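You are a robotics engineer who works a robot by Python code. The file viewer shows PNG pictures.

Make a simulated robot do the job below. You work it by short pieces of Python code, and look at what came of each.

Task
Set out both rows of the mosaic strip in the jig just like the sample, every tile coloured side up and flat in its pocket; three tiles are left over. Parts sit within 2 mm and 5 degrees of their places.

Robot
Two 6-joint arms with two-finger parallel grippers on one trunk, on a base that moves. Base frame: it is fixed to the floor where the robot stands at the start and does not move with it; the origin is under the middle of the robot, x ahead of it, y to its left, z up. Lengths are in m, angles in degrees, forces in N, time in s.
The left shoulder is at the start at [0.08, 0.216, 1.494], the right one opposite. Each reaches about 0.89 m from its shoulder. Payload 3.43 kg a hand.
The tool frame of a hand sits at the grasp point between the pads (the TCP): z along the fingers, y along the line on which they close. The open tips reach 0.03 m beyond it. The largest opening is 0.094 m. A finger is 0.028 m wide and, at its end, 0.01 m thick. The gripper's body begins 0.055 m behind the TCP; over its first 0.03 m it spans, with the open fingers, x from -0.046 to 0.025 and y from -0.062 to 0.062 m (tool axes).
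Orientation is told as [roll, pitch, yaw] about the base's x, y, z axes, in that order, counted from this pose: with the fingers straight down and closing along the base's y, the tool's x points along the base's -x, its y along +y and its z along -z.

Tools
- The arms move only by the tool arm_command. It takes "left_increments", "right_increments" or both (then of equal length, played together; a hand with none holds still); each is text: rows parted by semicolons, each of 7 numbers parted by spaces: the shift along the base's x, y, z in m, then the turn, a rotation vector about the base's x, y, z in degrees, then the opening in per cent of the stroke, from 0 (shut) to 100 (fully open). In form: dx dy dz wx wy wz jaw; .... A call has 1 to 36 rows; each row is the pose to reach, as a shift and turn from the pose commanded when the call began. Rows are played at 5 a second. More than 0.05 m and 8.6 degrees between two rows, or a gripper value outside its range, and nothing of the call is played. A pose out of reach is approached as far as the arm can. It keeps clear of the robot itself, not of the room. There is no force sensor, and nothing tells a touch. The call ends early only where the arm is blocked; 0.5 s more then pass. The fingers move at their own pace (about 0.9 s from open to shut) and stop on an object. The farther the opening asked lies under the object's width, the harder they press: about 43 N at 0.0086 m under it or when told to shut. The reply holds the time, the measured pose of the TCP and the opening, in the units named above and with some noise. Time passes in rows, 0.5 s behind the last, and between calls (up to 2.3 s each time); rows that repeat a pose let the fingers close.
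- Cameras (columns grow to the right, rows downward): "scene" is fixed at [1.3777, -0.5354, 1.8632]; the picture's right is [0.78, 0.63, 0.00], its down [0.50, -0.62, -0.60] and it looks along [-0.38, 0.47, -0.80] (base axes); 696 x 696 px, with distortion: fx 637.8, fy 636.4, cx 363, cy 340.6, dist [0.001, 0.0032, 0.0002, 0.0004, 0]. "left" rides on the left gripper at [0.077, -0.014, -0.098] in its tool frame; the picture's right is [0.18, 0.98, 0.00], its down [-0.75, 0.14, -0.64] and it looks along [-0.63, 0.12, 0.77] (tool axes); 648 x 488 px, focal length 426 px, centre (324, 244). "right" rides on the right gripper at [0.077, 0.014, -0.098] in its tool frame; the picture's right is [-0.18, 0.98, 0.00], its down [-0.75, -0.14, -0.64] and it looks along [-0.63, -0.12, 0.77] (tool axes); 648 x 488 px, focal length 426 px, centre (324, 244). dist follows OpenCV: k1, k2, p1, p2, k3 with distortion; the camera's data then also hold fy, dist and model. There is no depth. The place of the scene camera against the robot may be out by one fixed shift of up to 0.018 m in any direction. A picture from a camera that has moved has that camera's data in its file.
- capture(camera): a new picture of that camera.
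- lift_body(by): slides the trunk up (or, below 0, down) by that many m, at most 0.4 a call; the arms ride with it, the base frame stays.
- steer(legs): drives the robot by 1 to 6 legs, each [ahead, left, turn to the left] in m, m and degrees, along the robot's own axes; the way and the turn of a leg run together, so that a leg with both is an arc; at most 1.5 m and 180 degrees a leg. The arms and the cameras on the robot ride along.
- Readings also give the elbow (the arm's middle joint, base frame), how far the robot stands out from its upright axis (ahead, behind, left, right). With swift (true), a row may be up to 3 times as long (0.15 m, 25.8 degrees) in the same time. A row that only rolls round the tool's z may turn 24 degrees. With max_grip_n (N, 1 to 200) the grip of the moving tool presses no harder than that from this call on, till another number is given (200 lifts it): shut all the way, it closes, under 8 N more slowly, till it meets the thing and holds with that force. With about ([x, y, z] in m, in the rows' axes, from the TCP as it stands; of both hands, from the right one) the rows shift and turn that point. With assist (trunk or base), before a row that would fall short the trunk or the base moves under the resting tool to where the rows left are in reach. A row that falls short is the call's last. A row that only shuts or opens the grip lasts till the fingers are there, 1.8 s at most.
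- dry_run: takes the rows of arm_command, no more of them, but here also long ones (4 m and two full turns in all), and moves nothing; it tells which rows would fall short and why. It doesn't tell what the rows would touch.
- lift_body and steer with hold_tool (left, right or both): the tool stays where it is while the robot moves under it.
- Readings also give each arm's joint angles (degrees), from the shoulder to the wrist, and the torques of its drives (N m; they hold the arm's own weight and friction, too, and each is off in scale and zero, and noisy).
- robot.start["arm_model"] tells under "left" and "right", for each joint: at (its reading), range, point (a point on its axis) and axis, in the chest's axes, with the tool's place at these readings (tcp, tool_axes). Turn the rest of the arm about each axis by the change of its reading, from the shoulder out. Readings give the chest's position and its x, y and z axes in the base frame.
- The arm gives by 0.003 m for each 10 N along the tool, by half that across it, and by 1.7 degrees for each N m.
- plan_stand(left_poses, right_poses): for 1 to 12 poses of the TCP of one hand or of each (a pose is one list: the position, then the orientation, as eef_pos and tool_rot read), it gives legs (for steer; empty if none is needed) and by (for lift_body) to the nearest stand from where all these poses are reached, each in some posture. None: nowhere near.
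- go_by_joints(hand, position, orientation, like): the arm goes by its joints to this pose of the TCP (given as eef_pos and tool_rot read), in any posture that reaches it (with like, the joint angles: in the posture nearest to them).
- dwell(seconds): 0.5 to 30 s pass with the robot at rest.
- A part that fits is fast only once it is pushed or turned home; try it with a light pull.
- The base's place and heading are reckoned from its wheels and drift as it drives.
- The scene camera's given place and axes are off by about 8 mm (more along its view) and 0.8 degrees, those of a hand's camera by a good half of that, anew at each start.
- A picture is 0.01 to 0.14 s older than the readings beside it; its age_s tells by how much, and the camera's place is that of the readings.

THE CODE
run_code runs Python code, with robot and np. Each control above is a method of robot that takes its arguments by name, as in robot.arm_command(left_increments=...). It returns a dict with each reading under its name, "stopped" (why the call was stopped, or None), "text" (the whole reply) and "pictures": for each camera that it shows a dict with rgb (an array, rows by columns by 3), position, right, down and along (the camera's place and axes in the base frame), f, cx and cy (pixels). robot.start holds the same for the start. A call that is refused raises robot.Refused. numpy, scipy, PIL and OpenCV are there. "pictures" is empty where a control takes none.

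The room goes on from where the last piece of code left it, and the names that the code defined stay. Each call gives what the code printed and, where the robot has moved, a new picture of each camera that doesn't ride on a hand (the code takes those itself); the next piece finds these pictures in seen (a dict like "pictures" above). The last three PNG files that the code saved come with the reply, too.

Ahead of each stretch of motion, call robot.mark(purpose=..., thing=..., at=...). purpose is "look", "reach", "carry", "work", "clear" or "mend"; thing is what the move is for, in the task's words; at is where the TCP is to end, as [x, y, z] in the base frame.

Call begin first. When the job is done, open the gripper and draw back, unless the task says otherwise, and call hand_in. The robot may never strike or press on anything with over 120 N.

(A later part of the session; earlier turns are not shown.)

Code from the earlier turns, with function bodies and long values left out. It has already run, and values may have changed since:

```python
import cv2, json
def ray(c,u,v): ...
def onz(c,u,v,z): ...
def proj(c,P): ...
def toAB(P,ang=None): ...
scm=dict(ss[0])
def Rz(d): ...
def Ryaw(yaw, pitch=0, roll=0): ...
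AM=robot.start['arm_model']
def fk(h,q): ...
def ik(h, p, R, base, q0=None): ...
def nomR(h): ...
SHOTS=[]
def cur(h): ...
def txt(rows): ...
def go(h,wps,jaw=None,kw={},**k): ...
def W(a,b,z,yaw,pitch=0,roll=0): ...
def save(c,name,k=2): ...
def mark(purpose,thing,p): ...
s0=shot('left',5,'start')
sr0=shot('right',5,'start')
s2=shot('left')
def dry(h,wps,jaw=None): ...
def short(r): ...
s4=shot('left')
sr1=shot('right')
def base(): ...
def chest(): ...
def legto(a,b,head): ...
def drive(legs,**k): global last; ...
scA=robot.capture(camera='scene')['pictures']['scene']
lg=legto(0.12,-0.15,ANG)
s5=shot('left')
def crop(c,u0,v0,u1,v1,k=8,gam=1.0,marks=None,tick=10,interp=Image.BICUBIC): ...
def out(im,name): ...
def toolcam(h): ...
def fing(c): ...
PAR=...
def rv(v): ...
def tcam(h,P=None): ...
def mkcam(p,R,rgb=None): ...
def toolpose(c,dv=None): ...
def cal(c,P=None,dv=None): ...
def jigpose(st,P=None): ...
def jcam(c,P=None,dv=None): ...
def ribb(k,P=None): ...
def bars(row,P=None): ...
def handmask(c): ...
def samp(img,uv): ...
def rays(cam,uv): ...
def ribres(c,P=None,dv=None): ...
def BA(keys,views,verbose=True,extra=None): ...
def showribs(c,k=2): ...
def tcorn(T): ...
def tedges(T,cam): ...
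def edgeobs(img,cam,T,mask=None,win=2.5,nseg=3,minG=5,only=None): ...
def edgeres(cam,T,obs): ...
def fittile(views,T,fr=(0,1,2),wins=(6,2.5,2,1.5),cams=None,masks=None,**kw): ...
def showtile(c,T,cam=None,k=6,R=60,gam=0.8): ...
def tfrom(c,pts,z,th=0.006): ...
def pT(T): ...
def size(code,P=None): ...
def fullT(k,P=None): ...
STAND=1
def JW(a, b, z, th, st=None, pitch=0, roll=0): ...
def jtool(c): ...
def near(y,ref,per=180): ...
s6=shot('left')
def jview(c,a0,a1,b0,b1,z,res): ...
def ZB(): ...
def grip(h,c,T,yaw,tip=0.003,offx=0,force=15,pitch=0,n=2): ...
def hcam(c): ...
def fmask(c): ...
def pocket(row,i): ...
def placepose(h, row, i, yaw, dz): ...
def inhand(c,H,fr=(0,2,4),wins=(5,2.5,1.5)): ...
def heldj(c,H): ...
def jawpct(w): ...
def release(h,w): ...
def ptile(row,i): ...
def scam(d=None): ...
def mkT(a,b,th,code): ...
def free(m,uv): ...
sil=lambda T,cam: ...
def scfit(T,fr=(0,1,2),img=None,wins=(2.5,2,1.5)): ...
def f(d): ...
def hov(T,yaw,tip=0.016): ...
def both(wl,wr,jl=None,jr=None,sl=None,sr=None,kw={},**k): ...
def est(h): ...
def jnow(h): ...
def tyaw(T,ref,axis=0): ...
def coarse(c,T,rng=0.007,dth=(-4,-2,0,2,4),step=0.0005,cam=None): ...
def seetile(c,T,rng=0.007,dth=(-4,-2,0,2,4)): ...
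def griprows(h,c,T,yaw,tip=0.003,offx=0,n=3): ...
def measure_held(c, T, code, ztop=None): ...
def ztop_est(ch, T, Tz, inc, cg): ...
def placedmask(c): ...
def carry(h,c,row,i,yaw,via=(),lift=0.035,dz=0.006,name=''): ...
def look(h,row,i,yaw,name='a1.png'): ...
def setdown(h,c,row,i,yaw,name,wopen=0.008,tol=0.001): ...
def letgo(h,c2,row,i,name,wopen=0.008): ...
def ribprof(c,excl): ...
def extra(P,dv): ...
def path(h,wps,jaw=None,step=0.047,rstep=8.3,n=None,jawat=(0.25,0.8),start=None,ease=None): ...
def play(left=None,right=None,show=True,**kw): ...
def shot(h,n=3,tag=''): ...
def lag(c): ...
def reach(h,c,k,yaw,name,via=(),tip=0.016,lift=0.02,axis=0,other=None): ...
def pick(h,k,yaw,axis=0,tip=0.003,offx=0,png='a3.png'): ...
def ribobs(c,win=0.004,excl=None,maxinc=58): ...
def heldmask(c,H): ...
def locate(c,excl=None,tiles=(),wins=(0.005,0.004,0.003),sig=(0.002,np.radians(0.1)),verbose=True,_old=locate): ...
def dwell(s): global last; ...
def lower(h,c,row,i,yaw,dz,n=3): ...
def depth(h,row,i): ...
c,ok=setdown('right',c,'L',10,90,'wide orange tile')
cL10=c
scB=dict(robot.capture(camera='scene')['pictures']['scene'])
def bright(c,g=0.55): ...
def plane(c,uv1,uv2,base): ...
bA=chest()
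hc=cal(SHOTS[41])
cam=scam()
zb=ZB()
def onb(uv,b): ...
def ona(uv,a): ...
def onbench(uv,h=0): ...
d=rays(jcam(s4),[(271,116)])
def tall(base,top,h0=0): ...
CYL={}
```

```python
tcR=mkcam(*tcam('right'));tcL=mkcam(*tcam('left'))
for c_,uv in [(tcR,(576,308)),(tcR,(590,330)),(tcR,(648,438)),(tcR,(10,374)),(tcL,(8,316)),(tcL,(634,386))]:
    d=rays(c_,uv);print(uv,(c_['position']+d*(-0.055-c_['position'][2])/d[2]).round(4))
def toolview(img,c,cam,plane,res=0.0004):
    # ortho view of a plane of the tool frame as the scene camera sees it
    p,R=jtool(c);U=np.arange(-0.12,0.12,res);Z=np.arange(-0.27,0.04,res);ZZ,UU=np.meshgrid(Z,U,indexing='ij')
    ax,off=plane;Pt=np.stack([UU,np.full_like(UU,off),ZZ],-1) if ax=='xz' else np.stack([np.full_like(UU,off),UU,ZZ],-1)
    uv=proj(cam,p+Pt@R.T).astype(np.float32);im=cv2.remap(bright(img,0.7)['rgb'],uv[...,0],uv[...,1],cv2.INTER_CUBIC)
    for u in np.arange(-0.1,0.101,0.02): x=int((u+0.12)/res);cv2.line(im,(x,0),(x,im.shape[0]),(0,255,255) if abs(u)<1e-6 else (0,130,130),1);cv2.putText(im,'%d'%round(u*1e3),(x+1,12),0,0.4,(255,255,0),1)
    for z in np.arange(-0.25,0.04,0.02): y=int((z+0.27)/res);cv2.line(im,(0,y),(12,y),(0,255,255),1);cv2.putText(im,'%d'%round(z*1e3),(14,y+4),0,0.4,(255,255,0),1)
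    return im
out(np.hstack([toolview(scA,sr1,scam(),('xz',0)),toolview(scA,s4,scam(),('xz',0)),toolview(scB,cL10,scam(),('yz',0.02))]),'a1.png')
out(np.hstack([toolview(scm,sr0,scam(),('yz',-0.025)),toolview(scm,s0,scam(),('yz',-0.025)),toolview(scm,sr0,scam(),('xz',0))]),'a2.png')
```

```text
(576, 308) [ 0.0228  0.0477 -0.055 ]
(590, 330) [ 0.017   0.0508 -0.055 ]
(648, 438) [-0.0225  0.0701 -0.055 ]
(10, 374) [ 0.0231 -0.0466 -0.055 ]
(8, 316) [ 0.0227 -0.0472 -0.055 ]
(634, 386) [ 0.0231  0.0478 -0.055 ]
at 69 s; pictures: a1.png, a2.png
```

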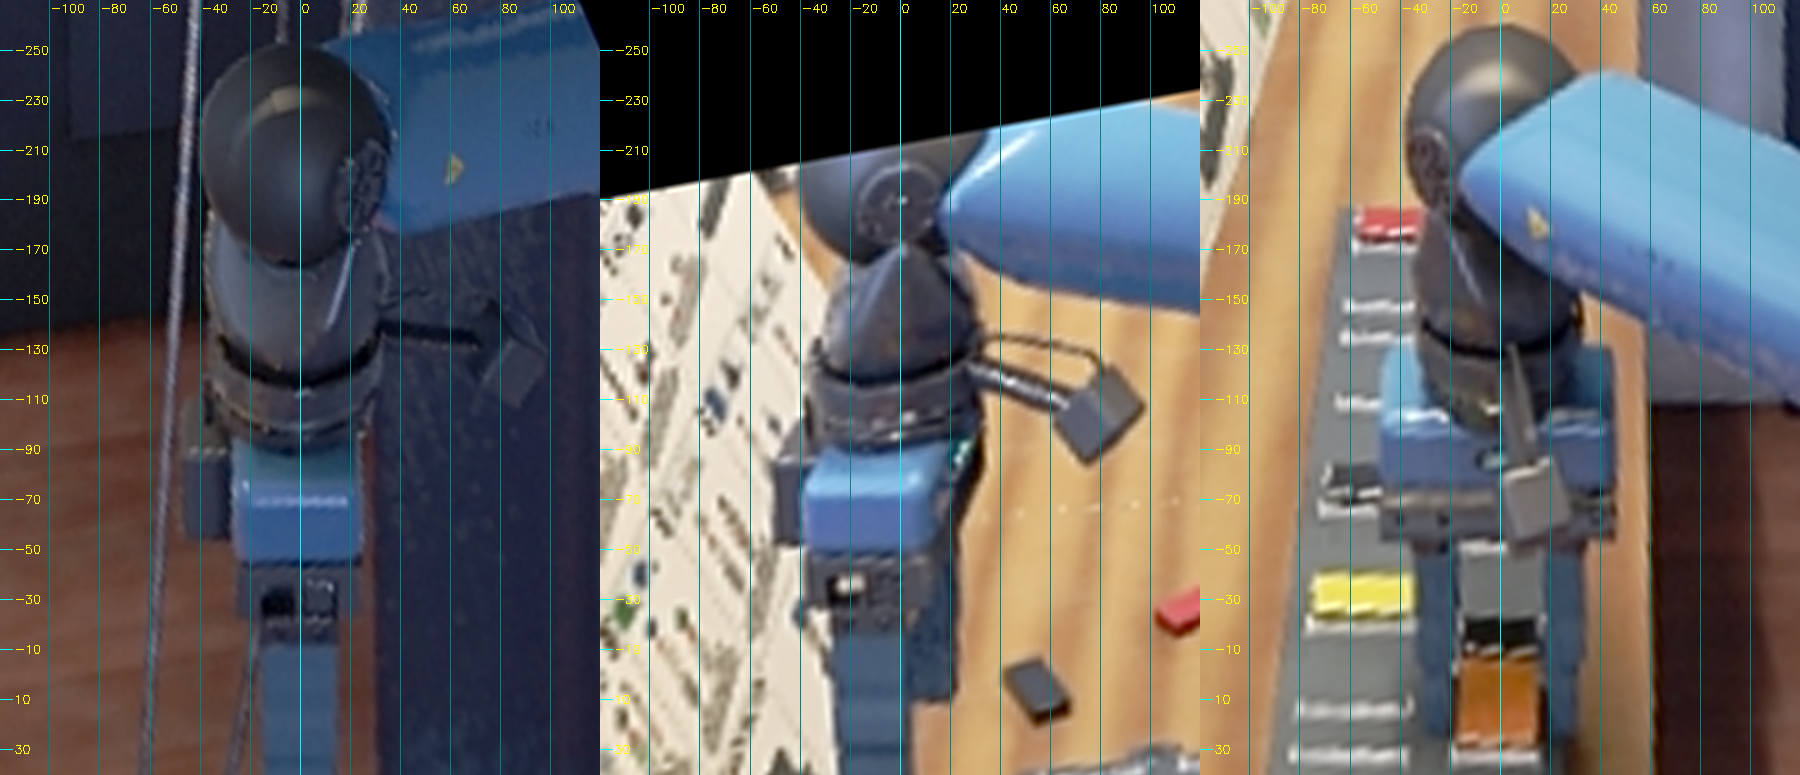

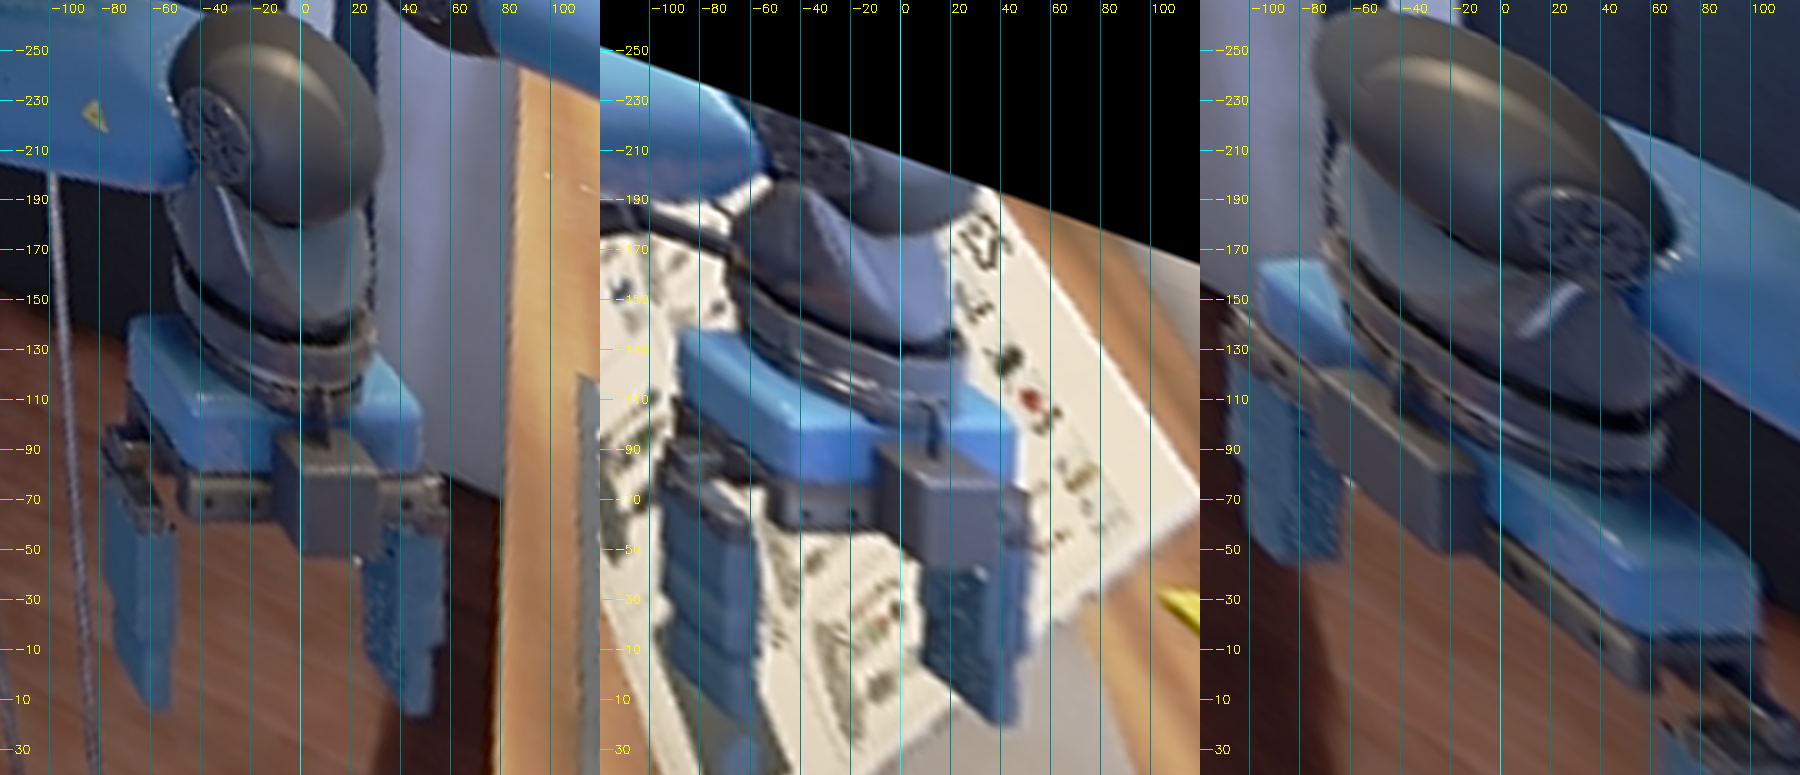

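```python
from scipy.spatial import ConvexHull
def hullobs(P): return ConvexHull(np.array(P,float)).equations
def boardobs(p0,p1,back,hh,w0=0.2,w1=0.8):
    p0,p1=np.array(p0),np.array(p1);e=p1-p0;n=np.array([e[1],-e[0]])/np.linalg.norm(e);n*=np.sign(n[0])
    B=[[*(p+n*(s*back+t)),s*hh] for p in(p0,p1) for s in(0,1) for t in(0,0.006)]
    Wd=[[*(p0+e*f+n*x),h] for f in(w0,w1) for x,h in((0,0),(0.178,0),(0.178,0.02),(back+0.006,hh))]
    return hullobs(B),hullobs(Wd)
OB={}
OB['board1'],OB['wedge1']=boardobs((0.142,-0.018),(0.1125,0.404),0.151,0.266,0.18,0.82)
OB['board2'],OB['wedge2']=boardobs((0.253,-1.233),(0.245,-1.653),0.151,0.266,0.18,0.82)
def boxo(a0,a1,b0,b1,h0,h1): return hullobs([[a,b,h] for a in(a0,a1) for b in(b0,b1) for h in(h0,h1)])
OB['wall']=boxo(0.445,0.6,-3,3,-1,2);OB['sill']=boxo(0.424,0.5,-0.458,1.1,0.149,0.195);OB['jamb']=boxo(0.424,0.5,-0.458,-0.415,0.149,1.2)
OB['sample']=hullobs([[a,b,h] for b in(-0.187,0.19) for a,h in((0.336,0),(0.336,0.008),(0.428,0.105),(0.44,0.1),(0.44,0))])
CYL.update({'post2':(0.136,0.535,0.075,.012),'post3':(0.136,0.58,0.075,.012),'valvebody':(0.311,-0.987,0.095,.028),'ringbase':(0.333,-1.069,0.008,.026),'postbase':(0.314,-0.886,0.01,.02),'tubebase':(0.313,-1.167,0.045,.018),'pinbase':(0.258,-0.775,0.02,.026),'pinside':(0.285,-0.835,0.025,.016),'ybottle':(0.155,-1.31,0.09,.03),'bluecap':(0.172,-0.57,0.04,.016),'ring2':(0.015,-0.78,0.04,.024),'pin2':(0.015,-0.895,0.04,.01)})
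def boxpts(x0,x1,y0,y1,z0,z1,s=0.008):
    g=np.stack(np.meshgrid(*[np.linspace(a,b,max(2,int(abs(b-a)/s)+2)) for a,b in((x0,x1),(y0,y1),(z0,z1))],indexing='ij'),-1)
    m=np.zeros(g.shape[:3],bool);m[[0,-1]]=1;m[:,[0,-1]]=1;m[:,:,[0,-1]]=1;return g[m]
def handpts(h,o):
    s=-1 if h=='left' else 1;parts={'body':boxpts(-.025,.025,-.048,.048,-.105,-.055),'box':boxpts(-.046,-.025,-.016,.016,-.093,-.055),
     'fingers':np.r_[boxpts(-.014,.014,o/2,o/2+.011,.008,.03),boxpts(-.014,.014,-o/2-.011,-o/2,.008,.03),boxpts(-.015,.015,o/2,o/2+.017,-.055,.008),boxpts(-.015,.015,-o/2-.017,-o/2,-.055,.008)]}
    P=np.concatenate(list(parts.values()));N=sum([[k]*len(v) for k,v in parts.items()],[]);r=np.zeros(len(P))
    S=[([0.08,s*.014,-.104],.021,'cam')]+[([x,s*.012*(x-.03)/.04,-.128+(x-.03)*.3],.013,'bracket') for x in(.04,.05,.06,.07)]+[([0,0,z],.036,'ring') for z in(-.138,-.15,-.17,-.19)]+[([0,0,-.205],.041,'wrist')]
    return np.r_[P,[x[0] for x in S]],np.r_[r,[x[1] for x in S]],N+[x[2] for x in S]
def Rt_(yaw,tilt=0):
    # tilt>0: the hand's top leans toward the camera side (+x of the tool)
    return Ryaw(yaw,pitch=-tilt)
def ikj(h,p,R,base,q0=None):
    # p: (a,b,h) in the jig frame, height over the bench; base=(a,b,heading,chest height over the bench)
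    return ik(h,p,R,base,q0)
def clear(h,p,R,base=None,o=0.05,skip=(),q0=None,top=3):
    P,r,N=handpts(h,o);P=np.array(p)+P@R.T;q=None;err=0
    if base is not None:
        q,err,J=ikj(h,p,R,base,q0);t=np.linspace(0,1,14)[:,None]
        P=np.r_[P,J[5]+(J[4]-J[5])*t,J[4]+(J[3]-J[4])*t[::3],J[3]+(J[1]-J[3])*t];r=np.r_[r,[.043]*14,[.05]*5,[.055]*14];N=N+['forearm']*14+['elbow']*5+['upper']*14
    res=[]
    for k,E in OB.items():
        if k in skip: continue
        d=(P@E[:,:3].T+E[:,3]).max(1)-r;i=d.argmin();res.append((round(d[i]*1e3),k,N[i]))
    for k,(a,b,hh,rr) in CYL.items():
        if k in skip: continue
        dr=np.hypot(P[:,0]-a,P[:,1]-b)-rr;dz=P[:,2]-hh;d=np.where((dr>0)&(dz>0),np.hypot(dr,dz),np.maximum(dr,dz))-r;i=d.argmin();res.append((round(d[i]*1e3),k,N[i]))
    res.sort();return res[:top],(None if q is None else q.round(0)),round(err,4)
def tcpfor(a,b,R,tip=0.003):
    # TCP so that the middle of the tip edge is over (a,b) and the lowest finger corner is tip over the bench
    low=0.014*abs(R[2,0]);return np.array([a,b,tip+low])-0.03*R[:,2]
print(Rt_(0,20)[:,2],Rt_(0,20)[:,0])
for yaw,tilt in[(115,-20),(115,-25),(115,-30),(-65,20),(-65,25)]:
    R=Rt_(yaw,tilt);p=tcpfor(0.382,0.345,R)
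    for base in[(-0.29,0.45,0,0.40),(-0.29,0.55,0,0.36),(-0.29,0.62,-25,0.40),(-0.29,0.70,-35,0.36)]:
        print(yaw,tilt,base,*clear('left',p,R,base,0.032))
```

```text
[ 0.342   0.     -0.9397] [-0.9397  0.     -0.342 ]
115 -20 (-0.29, 0.45, 0, 0.4) [(-7, 'board1', 'forearm'), (-4, 'sill', 'cam'), (17, 'wall', 'cam')] [-24.  48.   0.  56.  13. -89. 140.] 0.0
115 -20 (-0.29, 0.55, 0, 0.36) [(-4, 'sill', 'cam'), (2, 'board1', 'forearm'), (17, 'wall', 'cam')] [-32.  62.   0.  35.  11. -81. 147.] 0.0
115 -20 (-0.29, 0.62, -25, 0.4) [(-4, 'sill', 'cam'), (7, 'board1', 'forearm'), (17, 'wall', 'cam')] [-12.  45.   0.  62.   9. -89. 154.] 0.0
115 -20 (-0.29, 0.7, -35, 0.36) [(-4, 'sill', 'cam'), (12, 'board1', 'forearm'), (17, 'wall', 'cam')] [ -8.  49.   0.  61.   8. -92. 159.] 0.0
115 -25 (-0.29, 0.45, 0, 0.4) [(1, 'board1', 'forearm'), (2, 'sill', 'cam'), (23, 'wall', 'cam')] [-23.  45.   0.  61.  17. -87. 140.] 0.0
115 -25 (-0.29, 0.55, 0, 0.36) [(2, 'sill', 'cam'), (9, 'board1', 'forearm'), (23, 'wall', 'cam')] [-31.  57.   0.  45.  14. -81. 146.] 0.0
115 -25 (-0.29, 0.62, -25, 0.4) [(2, 'sill', 'cam'), (13, 'board1', 'forearm'), (23, 'wall', 'cam')] [-12.  42.   0.  67.  12. -87. 153.] 0.0
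115 -25 (-0.29, 0.7, -35, 0.36) [(2, 'sill', 'cam'), (14, 'post3', 'elbow'), (17, 'board1', 'forearm')] [ -7.  46.   0.  67.  10. -89. 159.] 0.0
115 -30 (-0.29, 0.45, 0, 0.4) [(7, 'sill', 'cam'), (10, 'board1', 'forearm'), (24, 'post2', 'elbow')] [-22.  42.   0.  65.  20. -85. 139.] 0.0
115 -30 (-0.29, 0.55, 0, 0.36) [(7, 'sill', 'cam'), (16, 'board1', 'forearm'), (28, 'wall', 'body')] [-30.  53.   0.  52.  17. -80. 146.] 0.0
115 -30 (-0.29, 0.62, -25, 0.4) [(7, 'sill', 'cam'), (15, 'post3', 'elbow'), (19, 'board1', 'forearm')] [-11.  38.   0.  72.  14. -83. 152.] 0.0
115 -30 (-0.29, 0.7, -35, 0.36) [(2, 'post3', 'elbow'), (7, 'sill', 'cam'), (22, 'board1', 'forearm')] [ -6.  42.   0.  72.  12. -86. 158.] 0.0
-65 20 (-0.29, 0.45, 0, 0.4) [(-8, 'board1', 'forearm'), (8, 'sill', 'body'), (22, 'wall', 'body')] [-24.  48.   0.  56.  13. -89. -40.] 0.0
-65 20 (-0.29, 0.55, 0, 0.36) [(2, 'board1', 'forearm'), (8, 'sill', 'body'), (22, 'wall', 'body')] [-32.  62.   0.  35.  11. -81. -33.] 0.0
-65 20 (-0.29, 0.62, -25, 0.4) [(7, 'board1', 'forearm'), (8, 'sill', 'body'), (22, 'wall', 'body')] [-12.  45.   0.  62.   9. -89. -26.] 0.0
-65 20 (-0.29, 0.7, -35, 0.36) [(8, 'sill', 'body'), (12, 'board1', 'forearm'), (22, 'wall', 'body')] [ -8.  49.   0.  61.   8. -92. -21.] 0.0
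-65 25 (-0.29, 0.45, 0, 0.4) [(1, 'board1', 'forearm'), (13, 'sill', 'body'), (25, 'wall', 'body')] [-23.  45.   0.  61.  17. -87. -40.] 0.0
-65 25 (-0.29, 0.55, 0, 0.36) [(9, 'board1', 'forearm'), (13, 'sill', 'body'), (25, 'wall', 'body')] [-31.  57.   0.  45.  14. -81. -34.] 0.0
-65 25 (-0.29, 0.62, -25, 0.4) [(13, 'board1', 'forearm'), (13, 'sill', 'body'), (25, 'wall', 'body')] [-12.  42.   0.  67.  12. -87. -27.] 0.0
-65 25 (-0.29, 0.7, -35, 0.36) [(13, 'sill', 'body'), (14, 'post3', 'elbow'), (17, 'board1', 'forearm')] [ -7.  46.   0.  67.  10. -89. -21.] 0.0
at 69 s; pictures: none, as the robot has not moved
```

```python
from scipy.spatial import cKDTree, HalfspaceIntersection
from scipy.optimize import linprog
def surf(E,s=0.004):
    r=linprog([0,0,0,-1],A_ub=np.c_[E[:,:3],np.ones(len(E))],b_ub=-E[:,3],bounds=[(None,None)]*4)
    Vx=HalfspaceIntersection(E,r.x[:3]).intersections;Hh=ConvexHull(Vx);P=[]
    for t in Hh.simplices:
        A,B,C=Vx[t];n=int(max(np.linalg.norm(B-A),np.linalg.norm(C-A),np.linalg.norm(C-B))/s)+2
        u,v=np.meshgrid(np.linspace(0,1,n),np.linspace(0,1,n));m=u+v<=1+1e-9;P.append(A+np.outer(u[m],B-A)+np.outer(v[m],C-A))
    P=np.concatenate(P);return P[np.unique(np.round(P/0.002).astype(int),axis=0,return_index=True)[1]]
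KD={k:cKDTree(surf(E)) for k,E in OB.items() if k!='wall'}
def clear(h,p,R,base=None,o=0.05,skip=(),q0=None,top=3,held=None):
    P,r,N=handpts(h,o)
    if held is not None: P=np.r_[P,held];r=np.r_[r,np.zeros(len(held))];N=N+['held']*len(held)
    P=np.array(p)+P@R.T;q=None;err=0
    if base is not None:
        q,err,J=ikj(h,p,R,base,q0);t=np.linspace(0,1,14)[:,None]
        P=np.r_[P,J[5]+(J[4]-J[5])*t,J[4]+(J[3]-J[4])*t[::3],J[3]+(J[1]-J[3])*t];r=np.r_[r,[.043]*14,[.05]*5,[.055]*14];N=N+['forearm']*14+['elbow']*5+['upper']*14
    res=[]
    for k,E in OB.items():
        if k in skip: continue
        d=(P@E[:,:3].T+E[:,3]).max(1);m=(d>0)&(d-r<0.08)
        if k in KD and m.any(): d[m]=KD[k].query(P[m])[0]
        d=d-r;i=d.argmin();res.append((round(d[i]*1e3),k,N[i]))
    for k,(a,b,hh,rr) in CYL.items():
        if k in skip: continue
        dr=np.hypot(P[:,0]-a,P[:,1]-b)-rr;dz=P[:,2]-hh;d=np.where((dr>0)&(dz>0),np.hypot(dr,dz),np.maximum(dr,dz))-r;i=d.argmin();res.append((round(d[i]*1e3),k,N[i]))
    if base is not None:
        m=np.array([n in('forearm','elbow','upper') for n in N]);da=-0.087-P[m,0];dz=P[m,2];d=np.where((da>0)&(dz>0),np.hypot(da,dz),np.maximum(da,dz))-r[m];res.append((round(d.min()*1e3),'bench','arm'))
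    res.sort();return res[:top],(None if q is None else q.round(0)),round(err,4)
for yaw,tilt in[(115,-30),(115,-35),(-65,25),(-65,30),(-65,35)]:
    R=Rt_(yaw,tilt);p=tcpfor(0.382,0.345,R)
    for base in[(-0.29,0.50,0,0.42),(-0.29,0.55,0,0.40),(-0.29,0.60,0,0.38),(-0.29,0.62,-25,0.46),(-0.29,0.70,-30,0.44)]:
        print(yaw,tilt,base,*clear('left',p,R,base,0.032))
```

```text
115 -30 (-0.29, 0.5, 0, 0.42) [(7, 'sill', 'cam'), (28, 'wall', 'body'), (33, 'board1', 'forearm')] [-26.  46.   0.  55.  19. -77. 140.] 0.0
115 -30 (-0.29, 0.55, 0, 0.4) [(7, 'sill', 'cam'), (28, 'wall', 'body'), (36, 'board1', 'forearm')] [-30.  52.   0.  46.  17. -74. 144.] 0.0
115 -30 (-0.29, 0.6, 0, 0.38) [(7, 'sill', 'cam'), (28, 'wall', 'body'), (37, 'board1', 'forearm')] [-34.  61.   0.  32.  16. -67. 146.] 0.0
115 -30 (-0.29, 0.62, -25, 0.46) [(7, 'sill', 'cam'), (28, 'wall', 'body'), (38, 'wedge1', 'body')] [-11.  37.   0.  64.  15. -74. 150.] 0.0
115 -30 (-0.29, 0.7, -30, 0.44) [(7, 'sill', 'cam'), (28, 'wall', 'body'), (38, 'wedge1', 'body')] [-12.  43.   0.  55.  12. -71. 155.] 0.0
115 -35 (-0.29, 0.5, 0, 0.42) [(13, 'sill', 'cam'), (31, 'wall', 'body'), (37, 'post2', 'elbow')] [-25.  42.   0.  59.  23. -74. 139.] 0.0
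115 -35 (-0.29, 0.55, 0, 0.4) [(13, 'sill', 'cam'), (31, 'wall', 'body'), (38, 'wedge1', 'body')] [-29.  48.   0.  52.  21. -72. 143.] 0.0
115 -35 (-0.29, 0.6, 0, 0.38) [(13, 'sill', 'cam'), (31, 'wall', 'body'), (38, 'wedge1', 'body')] [-33.  55.   0.  41.  19. -67. 145.] 0.0
115 -35 (-0.29, 0.62, -25, 0.46) [(13, 'sill', 'cam'), (31, 'wall', 'body'), (37, 'post3', 'elbow')] [-10.  34.   0.  67.  18. -71. 148.] 0.0
115 -35 (-0.29, 0.7, -30, 0.44) [(13, 'sill', 'cam'), (31, 'wall', 'body'), (38, 'wedge1', 'body')] [-11.  40.   0.  60.  15. -68. 154.] 0.0
-65 25 (-0.29, 0.5, 0, 0.42) [(16, 'sill', 'body'), (20, 'board1', 'forearm'), (25, 'wall', 'body')] [-27.  49.   0.  49.  15. -79. -38.] 0.0
-65 25 (-0.29, 0.55, 0, 0.4) [(16, 'sill', 'body'), (24, 'board1', 'forearm'), (25, 'wall', 'body')] [-31.  56.   0.  39.  14. -74. -35.] 0.0
-65 25 (-0.29, 0.6, 0, 0.38) [(16, 'sill', 'body'), (23, 'board1', 'forearm'), (25, 'wall', 'body')] [-35.  71.   0.  12.  14. -62. -35.] 0.0027
-65 25 (-0.29, 0.62, -25, 0.46) [(16, 'sill', 'body'), (25, 'wall', 'body'), (30, 'board1', 'forearm')] [-12.  40.   0.  59.  12. -77. -29.] 0.0
-65 25 (-0.29, 0.7, -30, 0.44) [(16, 'sill', 'body'), (25, 'wall', 'body'), (34, 'board1', 'forearm')] [-12.  48.   0.  49.  10. -73. -24.] 0.0
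-65 30 (-0.29, 0.5, 0, 0.42) [(21, 'sill', 'body'), (28, 'wall', 'body'), (33, 'board1', 'forearm')] [-26.  45.   0.  55.  19. -77. -40.] 0.0
-65 30 (-0.29, 0.55, 0, 0.4) [(21, 'sill', 'body'), (28, 'wall', 'body'), (35, 'board1', 'forearm')] [-30.  52.   0.  47.  17. -74. -36.] 0.0
-65 30 (-0.29, 0.6, 0, 0.38) [(21, 'sill', 'body'), (28, 'wall', 'body'), (37, 'board1', 'forearm')] [-34.  61.   0.  32.  16. -67. -34.] 0.0
-65 30 (-0.29, 0.62, -25, 0.46) [(21, 'sill', 'body'), (28, 'wall', 'body'), (38, 'wedge1', 'body')] [-11.  37.   0.  64.  15. -74. -30.] 0.0
-65 30 (-0.29, 0.7, -30, 0.44) [(21, 'sill', 'body'), (28, 'wall', 'body'), (38, 'wedge1', 'body')] [-12.  43.   0.  55.  12. -71. -25.] 0.0
-65 35 (-0.29, 0.5, 0, 0.42) [(27, 'sill', 'body'), (31, 'wall', 'body'), (37, 'post2', 'elbow')] [-25.  42.   0.  59.  23. -74. -41.] 0.0
-65 35 (-0.29, 0.55, 0, 0.4) [(27, 'sill', 'body'), (31, 'wall', 'body'), (38, 'wedge1', 'body')] [-29.  48.   0.  52.  21. -72. -37.] 0.0
-65 35 (-0.29, 0.6, 0, 0.38) [(27, 'sill', 'body'), (31, 'wall', 'body'), (38, 'wedge1', 'body')] [-33.  55.   0.  41.  19. -67. -35.] 0.0
-65 35 (-0.29, 0.62, -25, 0.46) [(27, 'sill', 'body'), (31, 'wall', 'body'), (37, 'post3', 'elbow')] [-10.  34.   0.  67.  18. -71. -31.] 0.0
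-65 35 (-0.29, 0.7, -30, 0.44) [(27, 'sill', 'body'), (31, 'wall', 'body'), (38, 'wedge1', 'body')] [-11.  40.   0.  60.  15. -68. -26.] 0.0
at 69 s; pictures: none, as the robot has not moved
```

```python
def JH(p,R,st=None):
    # p=(a,b,height over bench), R in the jig frame -> base frame
    o,Rj=jigpose(STAND if st is None else st);return o+Rj@(np.array(p,float)+[0,0,ZB()]),Rj@R
def jbase():
    o,Rj=jigpose(STAND);x,y,h,z=chest();q=Rj.T@(np.array([x,y,z])-o);return (q[0],q[1],h-np.degrees(np.arctan2(Rj[1,0],Rj[0,0])),q[2]-ZB())
print(jbase())
bL=(-0.29,0.52,0,0.47);bLh=(-0.29,0.52,0,0.674)
R3=Rt_(-65,30)
for ch in(0.44,0.47,0.49): print(ch,*clear('left',tcpfor(0.382,0.345,R3),R3,(-0.29,0.52,0,ch),0.032))
print('pre',*clear('left',(0.32,0.52,0.11),R3,bLh,0.032));print('pre low',*clear('left',(0.32,0.52,0.11),R3,bL,0.032))
for p in[(0.345,0.47,0.08),(0.365,0.41,0.055),(0.372,0.365,0.045)]: print(p,*clear('left',p,R3,bL,0.032))
print('survey',*clear('left',(0.07,0.68,0.21),Rt_(-10,6),bLh))
for tl in(20,30): print('right wait',*clear('right',(0.05,0.13,0.11),Rt_(-10,tl),bL))
Rs=Rt_(-50,30);print('set down',*clear('left',tcpfor(0.02,0.36,Rs),Rs,bLh));print('set down',*clear('left',tcpfor(0.02,0.36,Rs),Rs,(-0.29,0.52,0,0.58)))
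for y in(40,-140): print('right pick',*clear('right',(0.02,0.36,0.046),Rt_(y),(-0.29,0.52,0,0.58)))
for y in(90,-90): print('right L5',*clear('right',(-0.026,0.0225,0.07),Rt_(y),(-0.29,0.52,0,0.58)))
```

```text
(np.float64(-0.34665121311324465), np.float64(-0.15592080982787937), np.float64(-1.3057819444437797), np.float64(0.674613056463891))
0.44 [(21, 'sill', 'body'), (28, 'wall', 'body'), (33, 'board1', 'forearm')] [-28.  48.   0.  47.  19. -71. -40.] 0.0
0.47 [(21, 'sill', 'body'), (28, 'wall', 'body'), (31, 'board1', 'forearm')] [-28.  48.   0.  40.  20. -65. -42.] 0.0
0.49 [(21, 'sill', 'body'), (28, 'wall', 'body'), (30, 'board1', 'forearm')] [-28.  50.   0.  34.  20. -61. -44.] 0.0
pre [(63, 'sill', 'body'), (84, 'board1', 'box'), (84, 'wall', 'body')] [-14.  26.   0.  57.  25. -65. -58.] 0.0
pre low [(63, 'sill', 'body'), (84, 'board1', 'box'), (84, 'wall', 'body')] [-14.  28.   0.  90.  23. -98. -44.] 0.0
(0.345, 0.47, 0.08) [(39, 'sill', 'body'), (59, 'wall', 'body'), (69, 'post3', 'elbow')] [-19.  33.   0.  76.  21. -88. -43.] 0.0
(0.365, 0.41, 0.055) [(26, 'sill', 'body'), (39, 'wall', 'body'), (64, 'wedge1', 'body')] [-24.  40.   0.  60.  20. -77. -42.] 0.0
(0.372, 0.365, 0.045) [(22, 'sill', 'body'), (32, 'wall', 'body'), (33, 'board1', 'forearm')] [-27.  46.   0.  46.  19. -69. -41.] 0.0
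survey [(128, 'post3', 'fingers'), (152, 'post2', 'fingers'), (186, 'post1', 'fingers')] [ -11.  -12.    0.  127.   -0. -109.    1.] 0.0
right wait [(86, 'board1', 'fingers'), (87, 'wedge1', 'fingers'), (106, 'bench', 'arm')] [  40.   -7.    0.  141.   11. -115.  -24.] 0.0036
right wait [(85, 'board1', 'fingers'), (86, 'wedge1', 'fingers'), (117, 'bench', 'arm')] [  44.  -12.    0.  143.   17. -105.  -26.] 0.0
set down [(61, 'board1', 'fingers'), (79, 'wedge1', 'fingers'), (115, 'post1', 'body')] [-62.  -3.   0.  82.  -8. -50.  15.] 0.0
set down [(61, 'board1', 'fingers'), (79, 'wedge1', 'fingers'), (115, 'post1', 'body')] [-62.  -5.   0. 101.  -6. -67.  12.] 0.0
right pick [(65, 'board1', 'fingers'), (67, 'wedge1', 'fingers'), (120, 'post1', 'box')] [ -14.  -19.    0.  120.    0. -101.  -26.] 0.0
right pick [(65, 'board1', 'fingers'), (67, 'wedge1', 'fingers'), (100, 'post1', 'cam')] [ -35.  -23.    0.  121.  -12.  -96. -172.] 0.079
right L5 [(130, 'wedge1', 'fingers'), (131, 'board1', 'fingers'), (145, 'bluefun', 'fingers')] [  74.   -7.    0.  111.   12. -101.  172.] 0.1173
right L5 [(130, 'wedge1', 'fingers'), (131, 'board1', 'fingers'), (145, 'bluefun', 'fingers')] [  57.   -2.    0.  109.   -0. -107.   33.] 0.0
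at 69 s; pictures: none, as the robot has not moved
```

```python
_ik=ik
def ik(h,p,R,base,q0=None):
    if q0 is None:
        Rb=Rz(base[2]);pl=Rb.T@(np.array(p)-0.205*R[:,2]-[base[0],base[1],base[3]]);sh=np.array(AM[h]['point'][1]);d=np.degrees(np.arctan2(pl[1]-sh[1],pl[0]-sh[0]))
        x=-(Rb.T@R)[:,0];yw=(np.degrees(np.arctan2(x[1],x[0]))-d+180)%360-180;s=1 if h=='left' else -1
        q0=np.array([s*d,25,0,70,0,-95,s*yw])
    return _ik(h,p,R,base,q0)
def Rlean(yaw,dirn,tilt): return Rt_(dirn,tilt)@Rz(-(yaw-dirn))
print(clear('right',(0.06,0.24,0.11),Rlean(40,-13,27),bL))
p,R=jtool(cL10)
wr=[JW(p[0],p[1]-0.001,p[2]+0.025,90),JH((-0.02,-0.28,0.17),Rlean(68,10,8)),JH((0.003,-0.436,0.315),Rlean(40,-13,27))]
wl=[JH((0.014,0.004,0.21),Rt_(-10,6))]
mark('clear','wide orange tile',wr[-1][0])
both(wl,wr,jawpct(0.032),jawpct(0.043),sr=toolpose(cL10))
def legj(a,b,head):
    o,Rj=jigpose(STAND);q=toAB(o+Rj@[a,b,0]);return legto(q[0],q[1],head+np.degrees(np.arctan2(Rj[1,0],Rj[0,0])))
mark('reach','small yellow tile',JH(tcpfor(0.382,0.345,R3),R3)[0])
lg=legj(-0.295,0.52,0);print(lg);drive([lg])
PAR['J2']=PAR['J1'].copy();STAND=2;print(jbase())
a1=shot('left');b1=shot('right');save(a1,'a1.png');save(b1,'a2.png')
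```

```text
([(69, 'board1', 'fingers'), (70, 'wedge1', 'fingers'), (128, 'bench', 'arm')], array([  14.,  -17.,    0.,  147.,    0., -104.,  -53.]), np.float64(0.0096))
Traceback (most recent call last):
  File "code58", line 15, in <module>
    both(wl,wr,jawpct(0.032),jawpct(0.043),sr=toolpose(cL10))
    ~~~~^^^^^^^^^^^^^^^^^^^^^^^^^^^^^^^^^^^^^^^^^^^^^^^^^^^^^
  File "code33", line 5, in both
    return play(path('left',wl,jl,n=n,start=sl,**k),path('right',wr,jr,n=n,start=sr,**k),**kw)
  File "code42", line 25, in play
    r=_play2(left,right,show,**kw)
  File "code11", line 10, in play
    if 'every row is in reach' not in d['text'] or 'fall short' in d['text']: raise RuntimeError('dry run: '+d['text'])
                                                                              ^^^^^^^^^^^^^^^^^^^^^^^^^^^^^^^^^^^^^^^^^
RuntimeError: dry run: right hand would fall short: row 11, 12, 13 (row 11: joint 3 at its end (1 is at the shoulder); short by 0.014 m and 2.0 degrees; no clear posture reaches the last pose from here; it does with the base 0.0 m ahead and 0.1 to the left; it does with the tool turned by [9.0, 10.0, 7.0] degrees about the base axes; with assist the robot looks for a place from which the rows are in reach)
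at 69 s; pictures: scene
```

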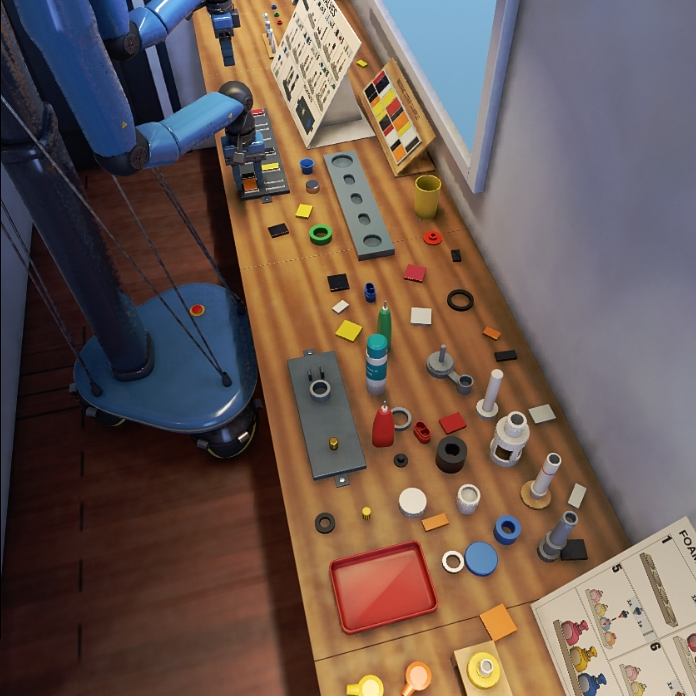

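```python
print(clear('right',(0.075,0.205,0.085),Rlean(40,-20,22),bL))
wr=[JW(p[0],p[1]-0.001,p[2]+0.025,90),JH((-0.005,-0.30,0.16),Rlean(68,0,6)),JH((0.02,-0.47,0.29),Rlean(40,-20,22))]
mark('clear','wide orange tile',wr[-1][0])
both(wl,wr,jawpct(0.032),jawpct(0.043),sr=toolpose(cL10))
def legj(a,b,head):
    o,Rj=jigpose(STAND);q=toAB(o+Rj@[a,b,0]);return legto(q[0],q[1],head+np.degrees(np.arctan2(Rj[1,0],Rj[0,0])))
mark('reach','small yellow tile',JH(tcpfor(0.382,0.345,R3),R3)[0])
lg=legj(-0.30,0.52,0);print(lg);drive([lg])
PAR['J2']=PAR['J1'].copy();STAND=2;print(jbase())
a1=shot('left');b1=shot('right');save(a1,'a1.png');save(b1,'a2.png')
```

```text
([(45, 'board1', 'fingers'), (46, 'wedge1', 'fingers'), (109, 'bench', 'arm')], array([  19.,  -13.,    0.,  141.,   -0., -106.,  -59.]), np.float64(0.0))
left 13 rows ab [0.4831 0.0042 1.0314] rpy [-0.03 -5.75 42.84] open 0.0321 read-cam [-0.0001  0.0008 -0.001 ] chest z 1.4949 t 72.0
right 13 rows ab [ 0.4837 -0.47    1.1118] rpy [-19.4  -11.16  94.43] open 0.0421 read-cam [-0.0002 -0.0007  0.0004] chest z 1.4949 t 72.0
[0.038195649198841164, 0.6764144983943335, 1.3102524846986725]
stopped None base [-0.3136, 0.459, 50.6] chest ab [0.181  0.5242 1.4935] 50.70575553317305 t 76.4
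(np.float64(-0.2919066982390839), np.float64(0.5216815283090006), np.float64(-1.8883190098475922), np.float64(0.6735740941804831))
at 76 s; pictures: scene, a1.png, a2.png
```

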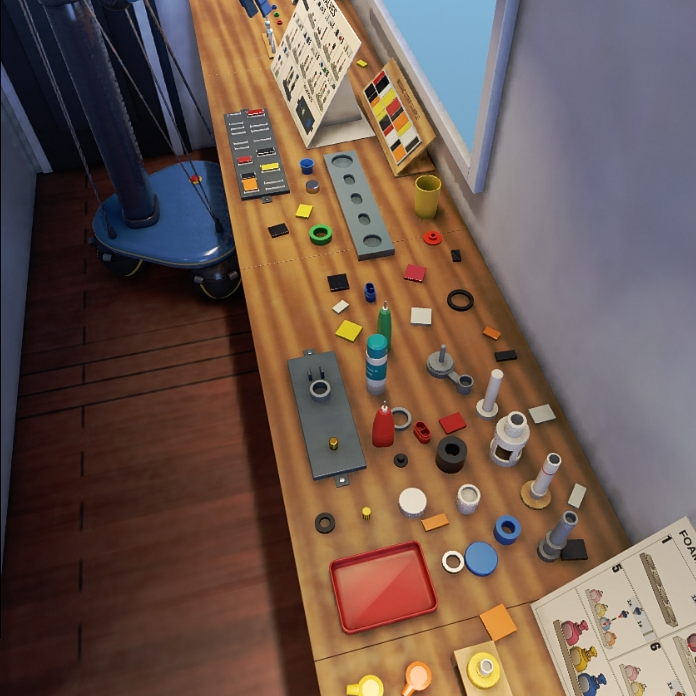

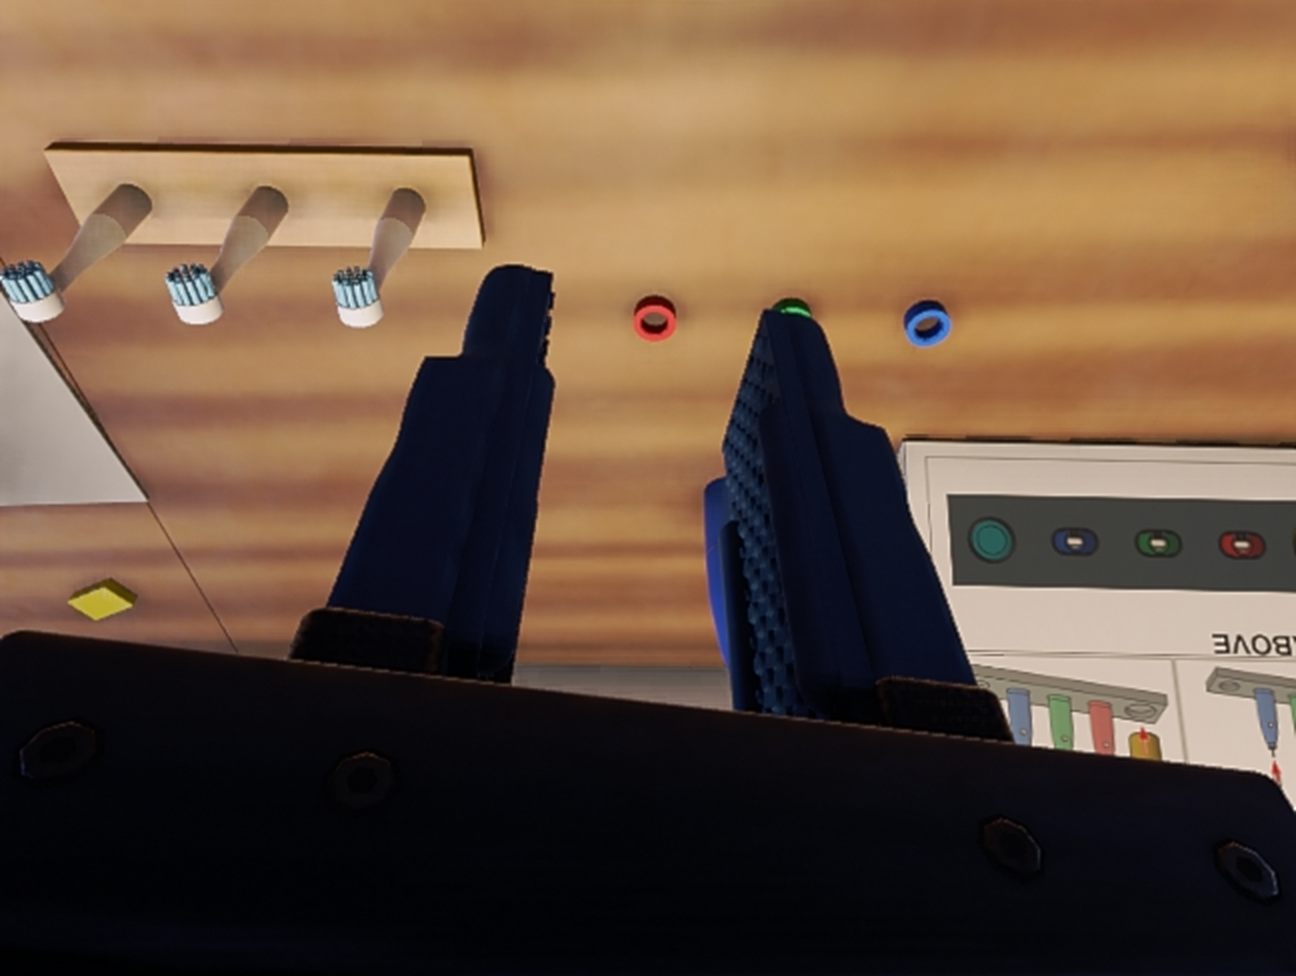

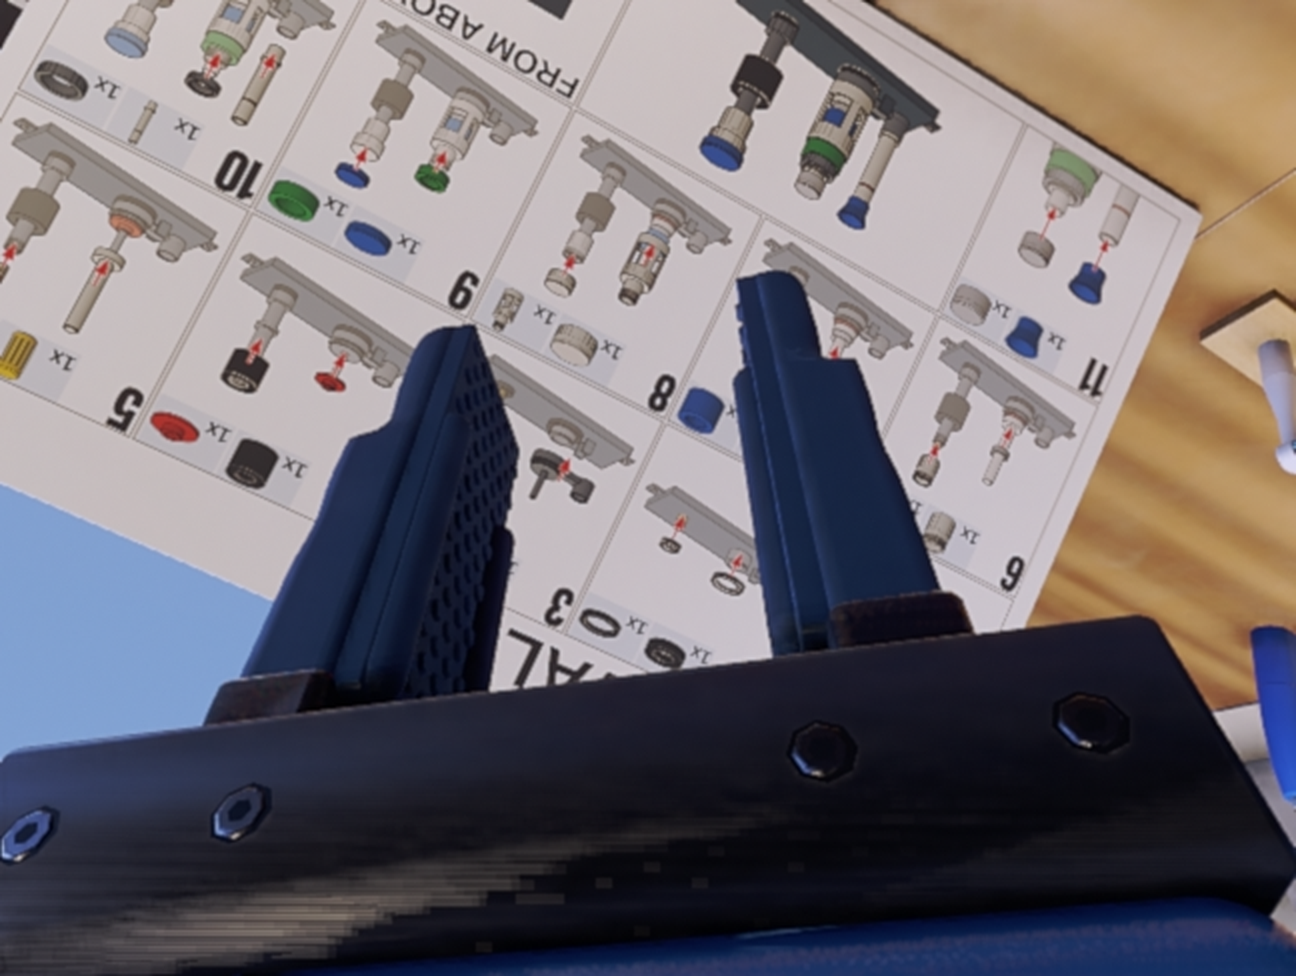

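```python
def onh(c,uv,h=0):
    cam=jcam(c);d=rays(cam,uv);return cam['position']+d*(ZB()+h-cam['position'][2])/d[...,2:]-[0,0,ZB()]
print('seam s5',onh(s5,[(230,254.5),(400,207),(485,184.5)]),'seam s6',onh(s6,[(250,337.5),(400,290),(548,243.5)]))
print('seam now',onh(a1,[(75,251),(117,324)]),onh(b1,[(601,118),(646,85)]))
print('board corner now',onh(b1,(601,102),0.002),'block',onh(b1,[(638,145.5),(600,168)],0.0),onh(a1,[(22.5,74),(236,75.5),(241,124)],0.008))
print('plate corner',onh(a1,(74,250),0.002),'rear edge',onh(a1,[(262,330),(355,333)]))
print('board3',onh(a1,[(450,219),(645,223)]))
out(np.hstack([crop(a1,330,200,420,360,6,0.6),crop(b1,558,280,648,440,6,0.6),crop(a1,0,240,90,400,6,0.7)]),'a1.png')
out(jview(a1,0.05,0.47,0.28,0.9,-0.0154,0.0005),'a2.png')
```

```text
seam s5 [[ 0.1171  0.4113 -0.    ]
 [-0.0248  0.4099 -0.    ]
 [-0.0868  0.4103 -0.    ]] seam s6 [[ 0.0863  0.4099  0.    ]
 [-0.0107  0.4099  0.    ]
 [-0.0881  0.4102  0.    ]]
seam now [[0.3054 0.4181 0.    ]
 [0.4383 0.4158 0.    ]] [[0.1187 0.4201 0.    ]
 [0.0795 0.4183 0.    ]]
board corner now [0.1079 0.4055 0.002 ] block [[0.1187 0.4666 0.    ]
 [0.1549 0.4669 0.    ]] [[0.1159 0.4636 0.008 ]
 [0.1151 0.6137 0.008 ]
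 [0.1524 0.6121 0.008 ]]
plate corner [0.3017 0.4195 0.002 ] rear edge [[0.4447 0.5975 0.    ]
 [0.4469 0.7146 0.    ]]
board3 [[0.252  0.7921 0.    ]
 [0.2528 0.9716 0.    ]]
at 76 s; pictures: a1.png, a2.png
```

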